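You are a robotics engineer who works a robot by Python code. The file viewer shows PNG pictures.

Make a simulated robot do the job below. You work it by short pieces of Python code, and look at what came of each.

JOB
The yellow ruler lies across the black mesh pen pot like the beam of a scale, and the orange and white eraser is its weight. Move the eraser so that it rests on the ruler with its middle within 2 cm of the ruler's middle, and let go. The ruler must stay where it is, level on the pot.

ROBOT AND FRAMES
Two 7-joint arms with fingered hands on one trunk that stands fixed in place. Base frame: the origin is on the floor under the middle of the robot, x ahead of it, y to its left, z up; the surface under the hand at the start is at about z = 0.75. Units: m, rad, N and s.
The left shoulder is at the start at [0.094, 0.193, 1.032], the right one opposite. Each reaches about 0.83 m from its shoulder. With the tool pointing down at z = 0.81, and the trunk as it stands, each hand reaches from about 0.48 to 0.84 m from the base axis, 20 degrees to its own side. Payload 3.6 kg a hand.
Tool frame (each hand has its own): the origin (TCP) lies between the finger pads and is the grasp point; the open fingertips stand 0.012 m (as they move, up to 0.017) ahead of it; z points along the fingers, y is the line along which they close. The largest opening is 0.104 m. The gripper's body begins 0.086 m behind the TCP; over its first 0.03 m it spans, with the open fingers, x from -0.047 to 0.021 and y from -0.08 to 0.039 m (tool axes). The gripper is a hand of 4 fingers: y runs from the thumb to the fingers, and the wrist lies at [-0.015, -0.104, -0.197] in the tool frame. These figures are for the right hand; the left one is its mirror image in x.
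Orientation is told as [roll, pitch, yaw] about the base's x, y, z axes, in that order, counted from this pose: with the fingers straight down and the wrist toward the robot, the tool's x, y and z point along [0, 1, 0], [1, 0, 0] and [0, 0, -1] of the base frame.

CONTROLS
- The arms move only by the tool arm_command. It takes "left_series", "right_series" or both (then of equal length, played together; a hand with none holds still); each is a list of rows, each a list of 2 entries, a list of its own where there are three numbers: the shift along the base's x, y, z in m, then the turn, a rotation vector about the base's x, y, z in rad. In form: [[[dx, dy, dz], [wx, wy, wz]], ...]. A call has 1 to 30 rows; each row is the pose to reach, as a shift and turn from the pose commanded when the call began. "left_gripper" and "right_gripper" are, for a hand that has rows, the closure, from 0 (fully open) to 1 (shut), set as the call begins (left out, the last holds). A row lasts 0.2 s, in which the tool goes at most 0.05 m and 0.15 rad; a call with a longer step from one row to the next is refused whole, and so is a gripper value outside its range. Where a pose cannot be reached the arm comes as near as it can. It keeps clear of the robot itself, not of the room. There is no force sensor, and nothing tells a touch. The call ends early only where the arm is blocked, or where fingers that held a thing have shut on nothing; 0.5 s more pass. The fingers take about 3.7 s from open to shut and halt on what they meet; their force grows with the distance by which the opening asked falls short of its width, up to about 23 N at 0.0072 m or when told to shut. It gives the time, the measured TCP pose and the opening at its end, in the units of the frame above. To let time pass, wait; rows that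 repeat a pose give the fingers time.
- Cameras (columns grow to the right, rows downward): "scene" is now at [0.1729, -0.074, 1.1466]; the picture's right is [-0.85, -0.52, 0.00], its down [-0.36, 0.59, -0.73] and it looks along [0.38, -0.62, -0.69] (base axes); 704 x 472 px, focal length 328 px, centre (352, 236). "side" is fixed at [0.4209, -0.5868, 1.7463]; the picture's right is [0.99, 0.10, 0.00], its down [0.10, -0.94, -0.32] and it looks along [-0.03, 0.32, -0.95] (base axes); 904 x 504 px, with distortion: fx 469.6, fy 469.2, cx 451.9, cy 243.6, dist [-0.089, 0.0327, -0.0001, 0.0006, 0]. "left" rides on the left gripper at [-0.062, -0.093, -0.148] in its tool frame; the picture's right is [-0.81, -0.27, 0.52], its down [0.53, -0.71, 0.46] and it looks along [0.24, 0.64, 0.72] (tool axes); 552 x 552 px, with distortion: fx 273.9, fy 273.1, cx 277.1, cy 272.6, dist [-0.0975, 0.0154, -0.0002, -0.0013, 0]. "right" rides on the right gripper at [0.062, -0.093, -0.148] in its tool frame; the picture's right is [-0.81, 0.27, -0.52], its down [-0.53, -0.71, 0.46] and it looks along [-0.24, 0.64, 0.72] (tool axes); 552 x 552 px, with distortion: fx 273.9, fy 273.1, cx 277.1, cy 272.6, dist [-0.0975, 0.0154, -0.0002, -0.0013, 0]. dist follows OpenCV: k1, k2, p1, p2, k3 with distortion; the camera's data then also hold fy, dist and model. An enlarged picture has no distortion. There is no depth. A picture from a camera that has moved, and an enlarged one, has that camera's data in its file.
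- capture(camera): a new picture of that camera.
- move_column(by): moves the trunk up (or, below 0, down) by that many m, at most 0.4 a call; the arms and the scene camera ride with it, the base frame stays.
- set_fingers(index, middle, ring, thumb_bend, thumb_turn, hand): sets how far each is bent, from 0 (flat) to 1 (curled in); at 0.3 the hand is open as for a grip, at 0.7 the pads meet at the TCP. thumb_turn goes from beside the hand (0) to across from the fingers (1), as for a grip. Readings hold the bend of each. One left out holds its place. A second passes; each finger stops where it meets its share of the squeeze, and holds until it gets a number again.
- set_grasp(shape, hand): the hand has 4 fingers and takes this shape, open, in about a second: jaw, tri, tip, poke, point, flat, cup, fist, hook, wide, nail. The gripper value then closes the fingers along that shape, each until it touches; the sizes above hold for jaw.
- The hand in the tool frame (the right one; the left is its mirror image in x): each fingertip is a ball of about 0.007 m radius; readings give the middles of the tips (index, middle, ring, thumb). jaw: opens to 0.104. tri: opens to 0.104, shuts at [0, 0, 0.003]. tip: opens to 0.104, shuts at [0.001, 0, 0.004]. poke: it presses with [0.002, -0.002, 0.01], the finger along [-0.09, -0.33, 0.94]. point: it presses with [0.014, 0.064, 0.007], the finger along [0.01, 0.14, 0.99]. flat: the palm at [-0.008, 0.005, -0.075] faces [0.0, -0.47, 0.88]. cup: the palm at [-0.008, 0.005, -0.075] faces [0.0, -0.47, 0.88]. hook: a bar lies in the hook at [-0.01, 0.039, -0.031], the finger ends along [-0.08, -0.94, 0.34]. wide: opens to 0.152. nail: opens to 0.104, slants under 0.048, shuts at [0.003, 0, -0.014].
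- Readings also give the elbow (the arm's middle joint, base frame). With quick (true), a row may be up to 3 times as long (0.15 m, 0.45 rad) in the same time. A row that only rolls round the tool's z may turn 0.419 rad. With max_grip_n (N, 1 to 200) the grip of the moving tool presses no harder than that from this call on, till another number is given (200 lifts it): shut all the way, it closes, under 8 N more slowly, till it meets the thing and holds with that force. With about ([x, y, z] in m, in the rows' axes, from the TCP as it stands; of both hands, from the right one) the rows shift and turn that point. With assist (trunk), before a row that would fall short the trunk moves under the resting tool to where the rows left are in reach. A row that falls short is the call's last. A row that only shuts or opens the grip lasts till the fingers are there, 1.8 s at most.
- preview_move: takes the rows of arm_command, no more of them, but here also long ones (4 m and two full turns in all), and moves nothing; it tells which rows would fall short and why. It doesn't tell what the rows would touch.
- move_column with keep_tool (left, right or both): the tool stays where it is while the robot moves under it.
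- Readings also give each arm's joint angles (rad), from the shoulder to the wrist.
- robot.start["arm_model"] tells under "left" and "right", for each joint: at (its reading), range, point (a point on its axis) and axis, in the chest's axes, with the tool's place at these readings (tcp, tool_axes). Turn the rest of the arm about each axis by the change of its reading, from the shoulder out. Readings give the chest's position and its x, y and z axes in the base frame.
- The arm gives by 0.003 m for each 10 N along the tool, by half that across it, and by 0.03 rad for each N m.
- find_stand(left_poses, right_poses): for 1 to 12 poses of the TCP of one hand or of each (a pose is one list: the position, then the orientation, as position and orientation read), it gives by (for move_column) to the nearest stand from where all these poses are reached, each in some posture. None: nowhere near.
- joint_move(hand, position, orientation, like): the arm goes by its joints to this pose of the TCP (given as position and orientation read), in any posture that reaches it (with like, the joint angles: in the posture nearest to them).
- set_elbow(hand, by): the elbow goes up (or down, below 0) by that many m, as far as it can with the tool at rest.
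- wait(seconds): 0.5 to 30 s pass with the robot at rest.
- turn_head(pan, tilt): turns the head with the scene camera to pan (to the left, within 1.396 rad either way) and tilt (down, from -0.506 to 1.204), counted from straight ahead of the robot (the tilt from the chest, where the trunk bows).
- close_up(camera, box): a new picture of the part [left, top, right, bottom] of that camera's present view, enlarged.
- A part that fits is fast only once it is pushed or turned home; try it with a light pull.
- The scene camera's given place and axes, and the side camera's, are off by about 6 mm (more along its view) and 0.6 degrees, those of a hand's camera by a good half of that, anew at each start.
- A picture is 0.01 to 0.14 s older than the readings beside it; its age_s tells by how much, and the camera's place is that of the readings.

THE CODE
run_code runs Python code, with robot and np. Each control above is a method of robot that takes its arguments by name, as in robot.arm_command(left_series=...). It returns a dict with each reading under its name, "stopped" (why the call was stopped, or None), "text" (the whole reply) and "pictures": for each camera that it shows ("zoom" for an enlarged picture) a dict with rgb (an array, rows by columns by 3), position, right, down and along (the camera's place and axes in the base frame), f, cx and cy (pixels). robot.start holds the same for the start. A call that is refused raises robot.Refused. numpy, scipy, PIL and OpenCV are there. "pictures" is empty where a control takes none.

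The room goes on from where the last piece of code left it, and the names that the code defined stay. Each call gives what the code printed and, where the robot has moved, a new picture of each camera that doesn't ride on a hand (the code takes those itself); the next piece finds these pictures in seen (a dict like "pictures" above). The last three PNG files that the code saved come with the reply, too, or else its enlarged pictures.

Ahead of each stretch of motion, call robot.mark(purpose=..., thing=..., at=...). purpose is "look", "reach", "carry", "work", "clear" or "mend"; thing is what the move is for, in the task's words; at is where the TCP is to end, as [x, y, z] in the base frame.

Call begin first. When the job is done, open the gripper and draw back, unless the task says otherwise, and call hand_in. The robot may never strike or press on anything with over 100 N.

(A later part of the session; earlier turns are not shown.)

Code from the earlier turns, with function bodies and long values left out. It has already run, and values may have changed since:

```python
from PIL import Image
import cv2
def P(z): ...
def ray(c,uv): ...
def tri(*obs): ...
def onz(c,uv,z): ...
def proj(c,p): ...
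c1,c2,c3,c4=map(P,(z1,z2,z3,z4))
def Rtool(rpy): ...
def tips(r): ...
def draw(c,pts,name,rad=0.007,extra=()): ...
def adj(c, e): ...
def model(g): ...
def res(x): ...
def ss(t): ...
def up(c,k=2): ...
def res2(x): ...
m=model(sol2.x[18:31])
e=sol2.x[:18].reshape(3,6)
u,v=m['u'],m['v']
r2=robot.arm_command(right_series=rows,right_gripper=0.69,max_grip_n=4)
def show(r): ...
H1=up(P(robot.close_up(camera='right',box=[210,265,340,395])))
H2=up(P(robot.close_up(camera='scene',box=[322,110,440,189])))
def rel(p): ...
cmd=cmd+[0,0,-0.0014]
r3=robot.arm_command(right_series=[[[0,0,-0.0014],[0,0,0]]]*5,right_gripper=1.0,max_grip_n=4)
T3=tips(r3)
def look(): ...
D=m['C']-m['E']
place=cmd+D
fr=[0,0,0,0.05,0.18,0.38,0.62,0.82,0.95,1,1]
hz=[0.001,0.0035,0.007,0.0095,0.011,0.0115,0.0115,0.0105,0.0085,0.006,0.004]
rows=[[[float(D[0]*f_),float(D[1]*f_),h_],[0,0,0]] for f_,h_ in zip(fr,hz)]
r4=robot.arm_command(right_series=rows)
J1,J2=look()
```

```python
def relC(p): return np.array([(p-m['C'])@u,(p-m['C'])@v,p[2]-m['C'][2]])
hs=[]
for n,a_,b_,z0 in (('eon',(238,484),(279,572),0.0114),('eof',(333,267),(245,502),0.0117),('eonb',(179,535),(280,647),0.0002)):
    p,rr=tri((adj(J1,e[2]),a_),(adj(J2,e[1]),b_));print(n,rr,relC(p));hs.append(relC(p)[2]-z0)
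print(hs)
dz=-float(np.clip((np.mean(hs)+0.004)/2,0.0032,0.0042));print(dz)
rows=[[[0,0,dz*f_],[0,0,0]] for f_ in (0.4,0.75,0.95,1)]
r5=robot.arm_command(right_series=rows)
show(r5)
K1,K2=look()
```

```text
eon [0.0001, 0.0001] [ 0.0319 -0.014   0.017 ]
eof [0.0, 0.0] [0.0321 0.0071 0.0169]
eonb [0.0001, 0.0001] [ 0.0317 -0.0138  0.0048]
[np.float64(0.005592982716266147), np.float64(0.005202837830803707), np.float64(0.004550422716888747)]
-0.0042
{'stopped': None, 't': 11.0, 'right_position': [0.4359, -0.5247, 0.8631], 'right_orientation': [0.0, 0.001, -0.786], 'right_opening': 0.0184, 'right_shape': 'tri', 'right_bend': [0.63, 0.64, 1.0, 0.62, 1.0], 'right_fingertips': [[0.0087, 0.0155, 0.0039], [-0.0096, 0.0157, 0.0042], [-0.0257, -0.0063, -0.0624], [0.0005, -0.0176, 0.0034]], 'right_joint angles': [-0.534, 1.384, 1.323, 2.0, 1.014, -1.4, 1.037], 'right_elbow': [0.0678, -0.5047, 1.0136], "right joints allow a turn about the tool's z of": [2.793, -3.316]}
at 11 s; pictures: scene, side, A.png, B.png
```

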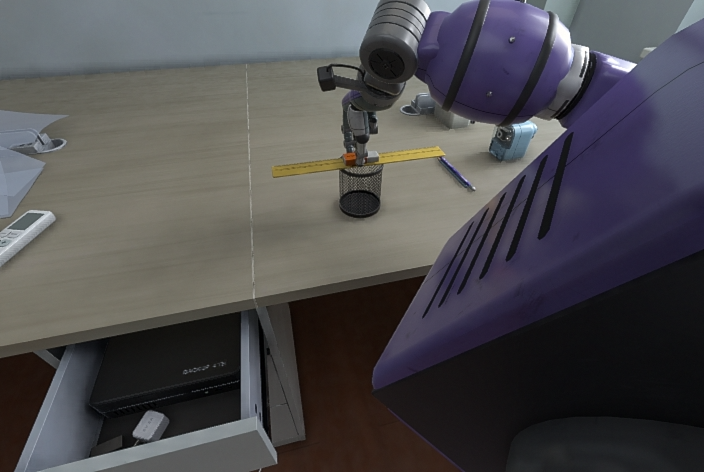

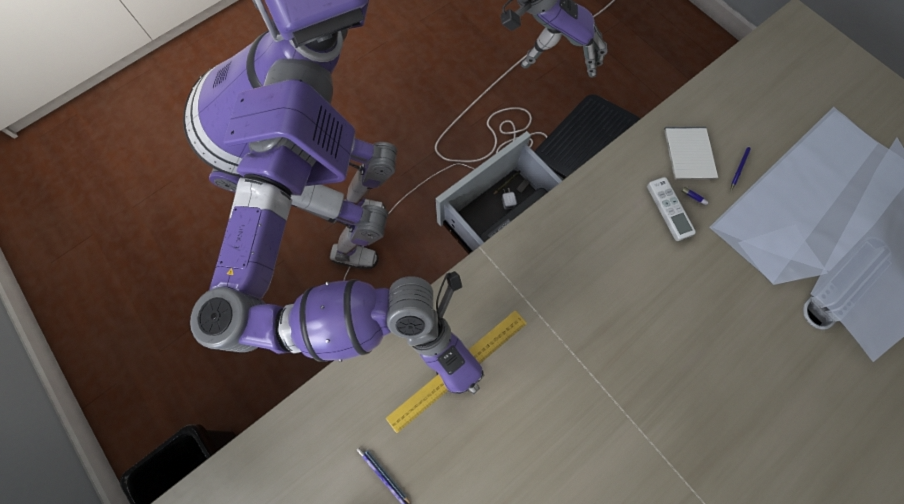

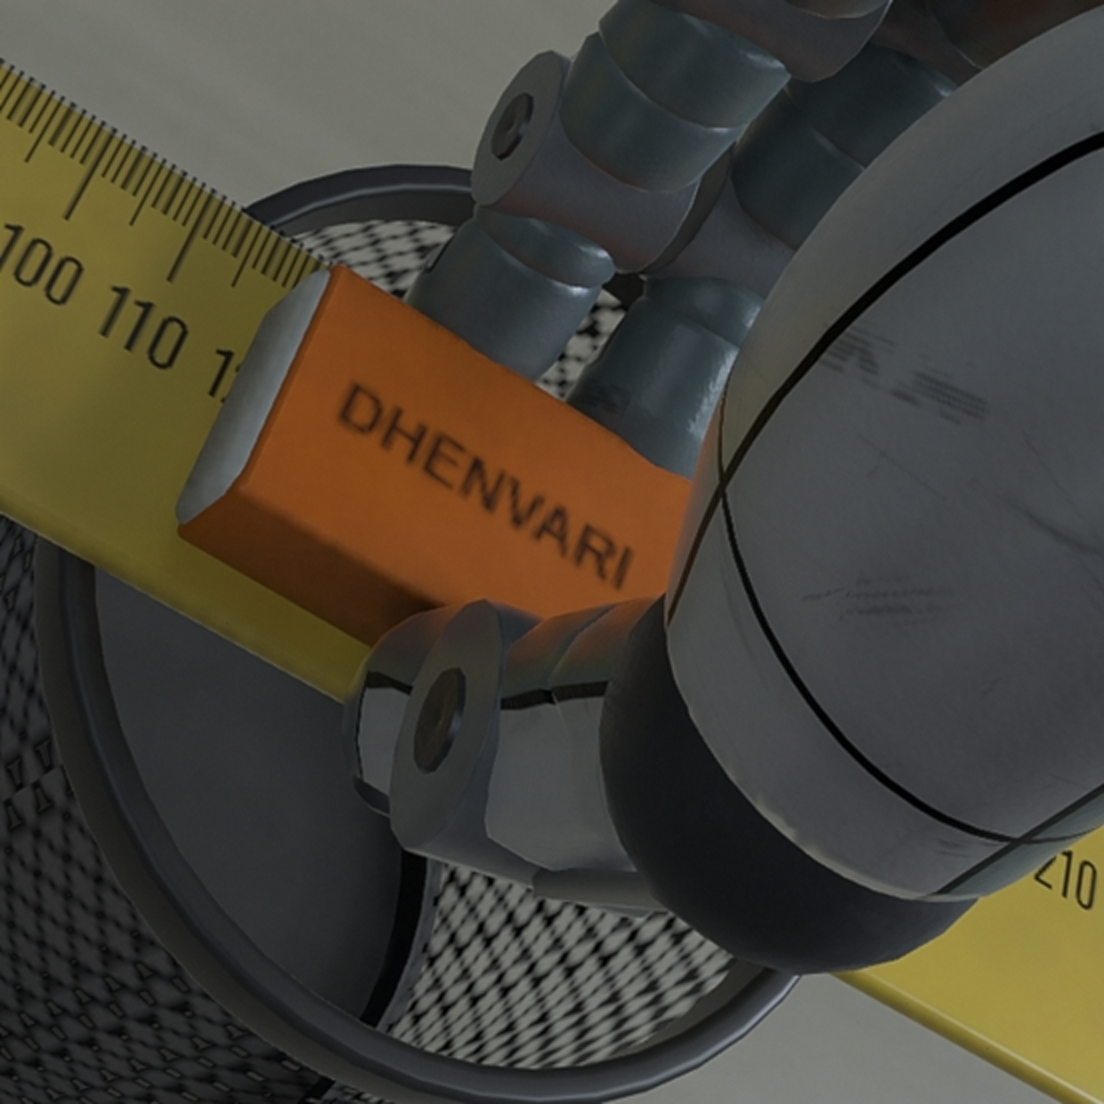

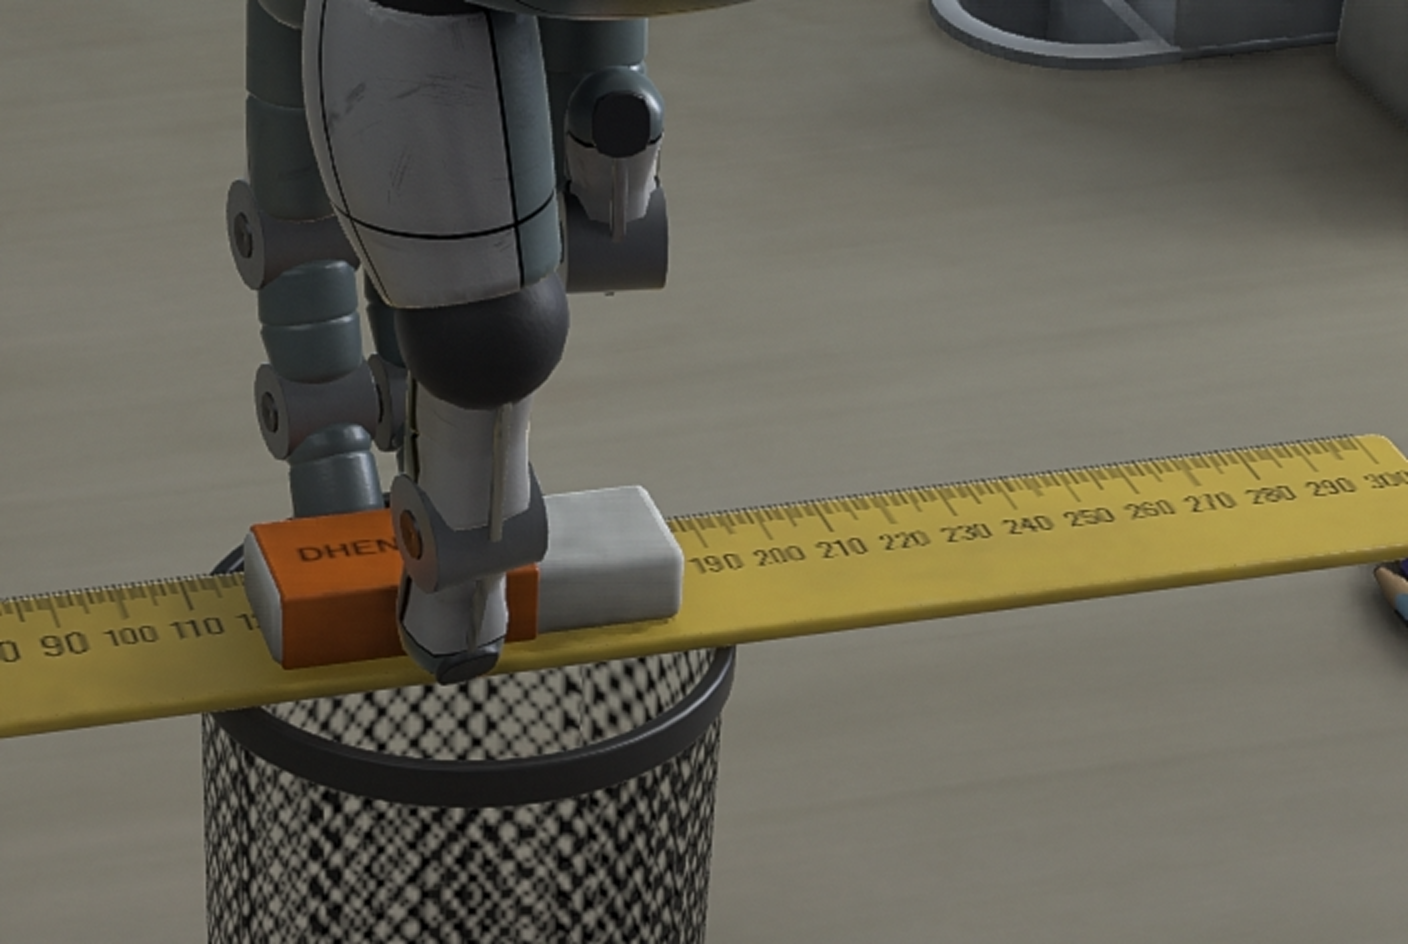

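```python
back=-v*0.08-u*0.05+np.array([0,0,0.13])
robot.mark(purpose='clear',thing='orange and white eraser',at=[float(q) for q in place+back])
r6=robot.arm_command(right_series=[[[0,0,0],[0,0,0]]],right_gripper=0.62)
show(r6)
if r6['right_opening']>0.033:
    N=12;rows=[]
    for i in range(1,N+1):
        t=i/N;a_=ss(max(0,(t-0.3)/0.7))
        rows.append([[float(back[0]*a_),float(back[1]*a_),float(back[2]*ss(t))],[0,0,0]])
    pv=robot.preview_move(right_series=rows);print(pv['text'])
    if 'every row is in reach' in pv['text']:
        r7=robot.arm_command(right_series=rows,right_gripper=0.0);show(r7)
f1=P(robot.close_up(camera='side',box=[376,295,536,445]))
f2=P(robot.close_up(camera='scene',box=[262,115,462,235]))
f3=P(robot.close_up(camera='side',box=[385,343,505,410]))
for n,g in (('f1',f1),('f2',f2),('f3',f3)): Image.fromarray(g['rgb']).save(n+'.png')
```

```text
{'stopped': None, 't': 12.5, 'right_position': [0.4358, -0.5248, 0.8629], 'right_orientation': [-0.002, 0.001, -0.786], 'right_opening': 0.0382, 'right_shape': 'tri', 'right_bend': [0.54, 0.55, 0.95, 0.55, 1.0], 'right_fingertips': [[0.0089, 0.0257, 0.004], [-0.0078, 0.0267, 0.004], [-0.0255, -0.0067, -0.0567], [-0.0004, -0.0285, 0.0032]], 'right_joint angles': [-0.534, 1.384, 1.323, 2.0, 1.014, -1.401, 1.037], 'right_elbow': [0.0693, -0.5047, 1.0138], "right joints allow a turn about the tool's z of": [2.793, -3.316]}
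every row is in reach
right fingertips at the last pose, as now bent (base frame): [[0.37, -0.518, 0.989], [0.358, -0.53, 0.989], [0.321, -0.518, 1.049], [0.324, -0.485, 0.99]]
{'stopped': None, 't': 15.2, 'right_position': [0.3429, -0.5048, 0.9934], 'right_orientation': [0.0, 0.001, -0.786], 'right_opening': 0.0971, 'right_shape': 'tri', 'right_bend': [0.31, 0.3, 0.95, 0.34, 0.97], 'right_fingertips': [[0.0089, 0.057, 0.0039], [-0.008, 0.0586, 0.0029], [-0.0247, -0.0067, -0.0557], [-0.0003, -0.0595, 0.0019]], 'right_joint angles': [-0.354, 1.3, 1.716, 2.145, 1.239, -1.894, 0.869], 'right_elbow': [0.0456, -0.4994, 1.0047], "right joints allow a turn about the tool's z of": [0.349, -1.92]}
at 16 s; pictures: scene, side, f1.png, f2.png, f3.png
```

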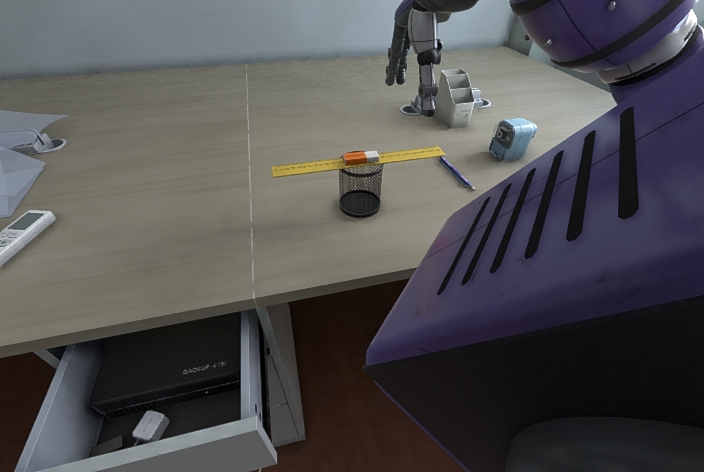

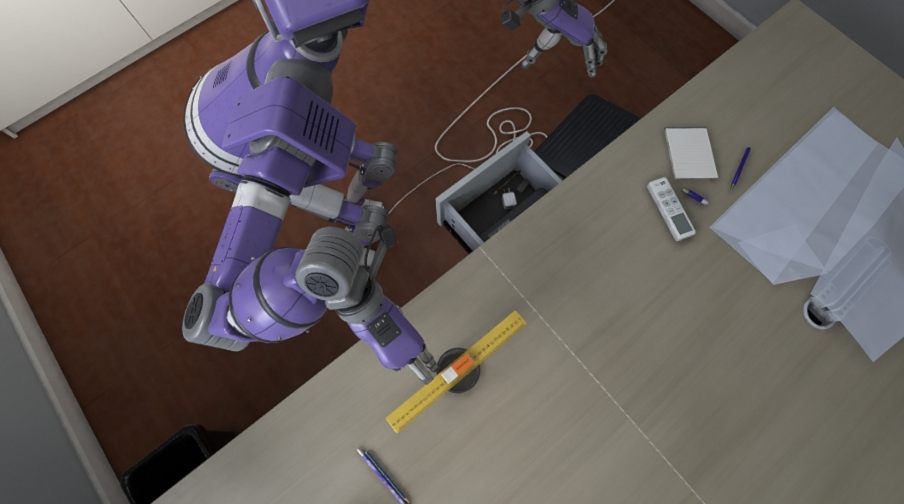

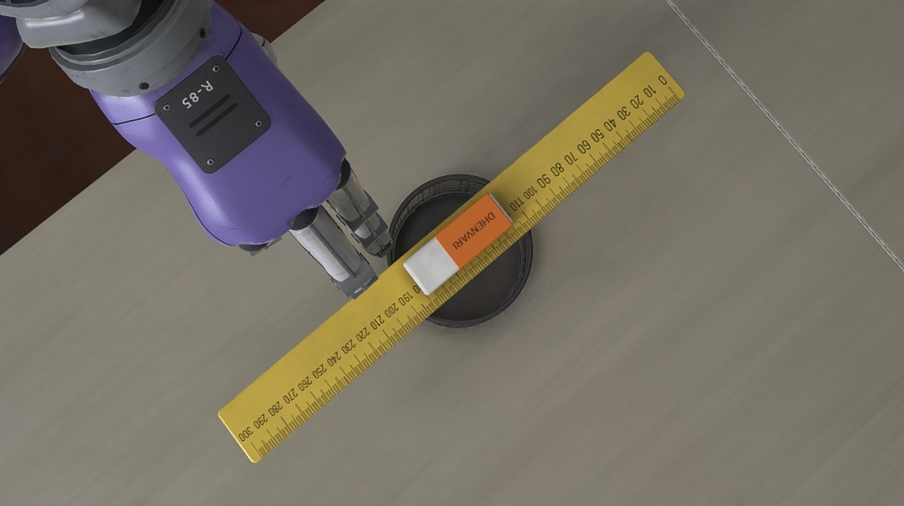

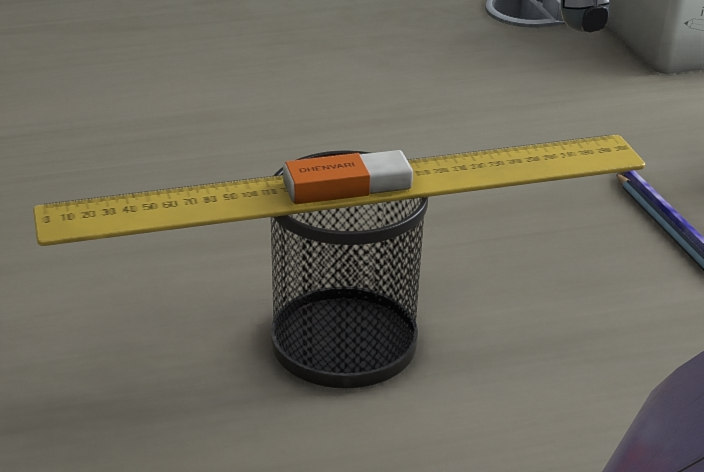

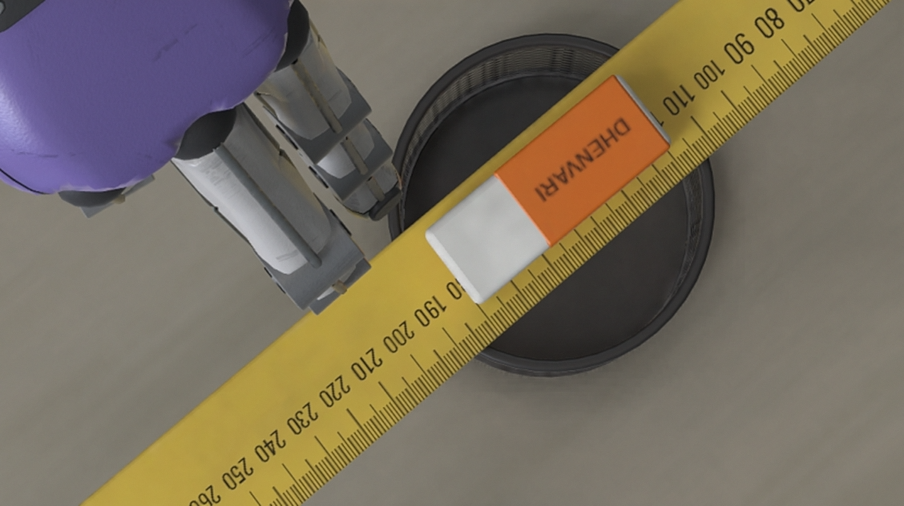

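```python
pts=[onz(adj(f3,e[0]),q,m['C'][2]+0.0116) for q in ((616,73),(671,143),(424,234),(479,306))]
print('eraser middle from ruler middle',relC(np.mean(pts,0)))
def ymask(c):
    h=cv2.cvtColor(c['rgb'],cv2.COLOR_RGB2HSV);return (h[...,0]>19)&(h[...,0]<32)&(h[...,1]>120)
for a_,b_,lo,hi in ((c1,f1,320,560),(c2,f2,250,520)):
    for sl in (slice(0,lo),slice(hi,None)):
        print(np.argwhere(ymask(b_)[:,sl]).mean(0)-np.argwhere(ymask(a_)[:,sl]).mean(0))
```

```text
eraser middle from ruler middle [ 0.0006 -0.0022  0.0116]
[ 0.0292 -0.0307]
[-0.0909 -0.1207]
[ 0.1746 -0.0859]
[ 0.0086 -0.0807]
at 16 s; pictures: none, as the robot has not moved
```

Request:
hand_in()

```text
Handed in.
```

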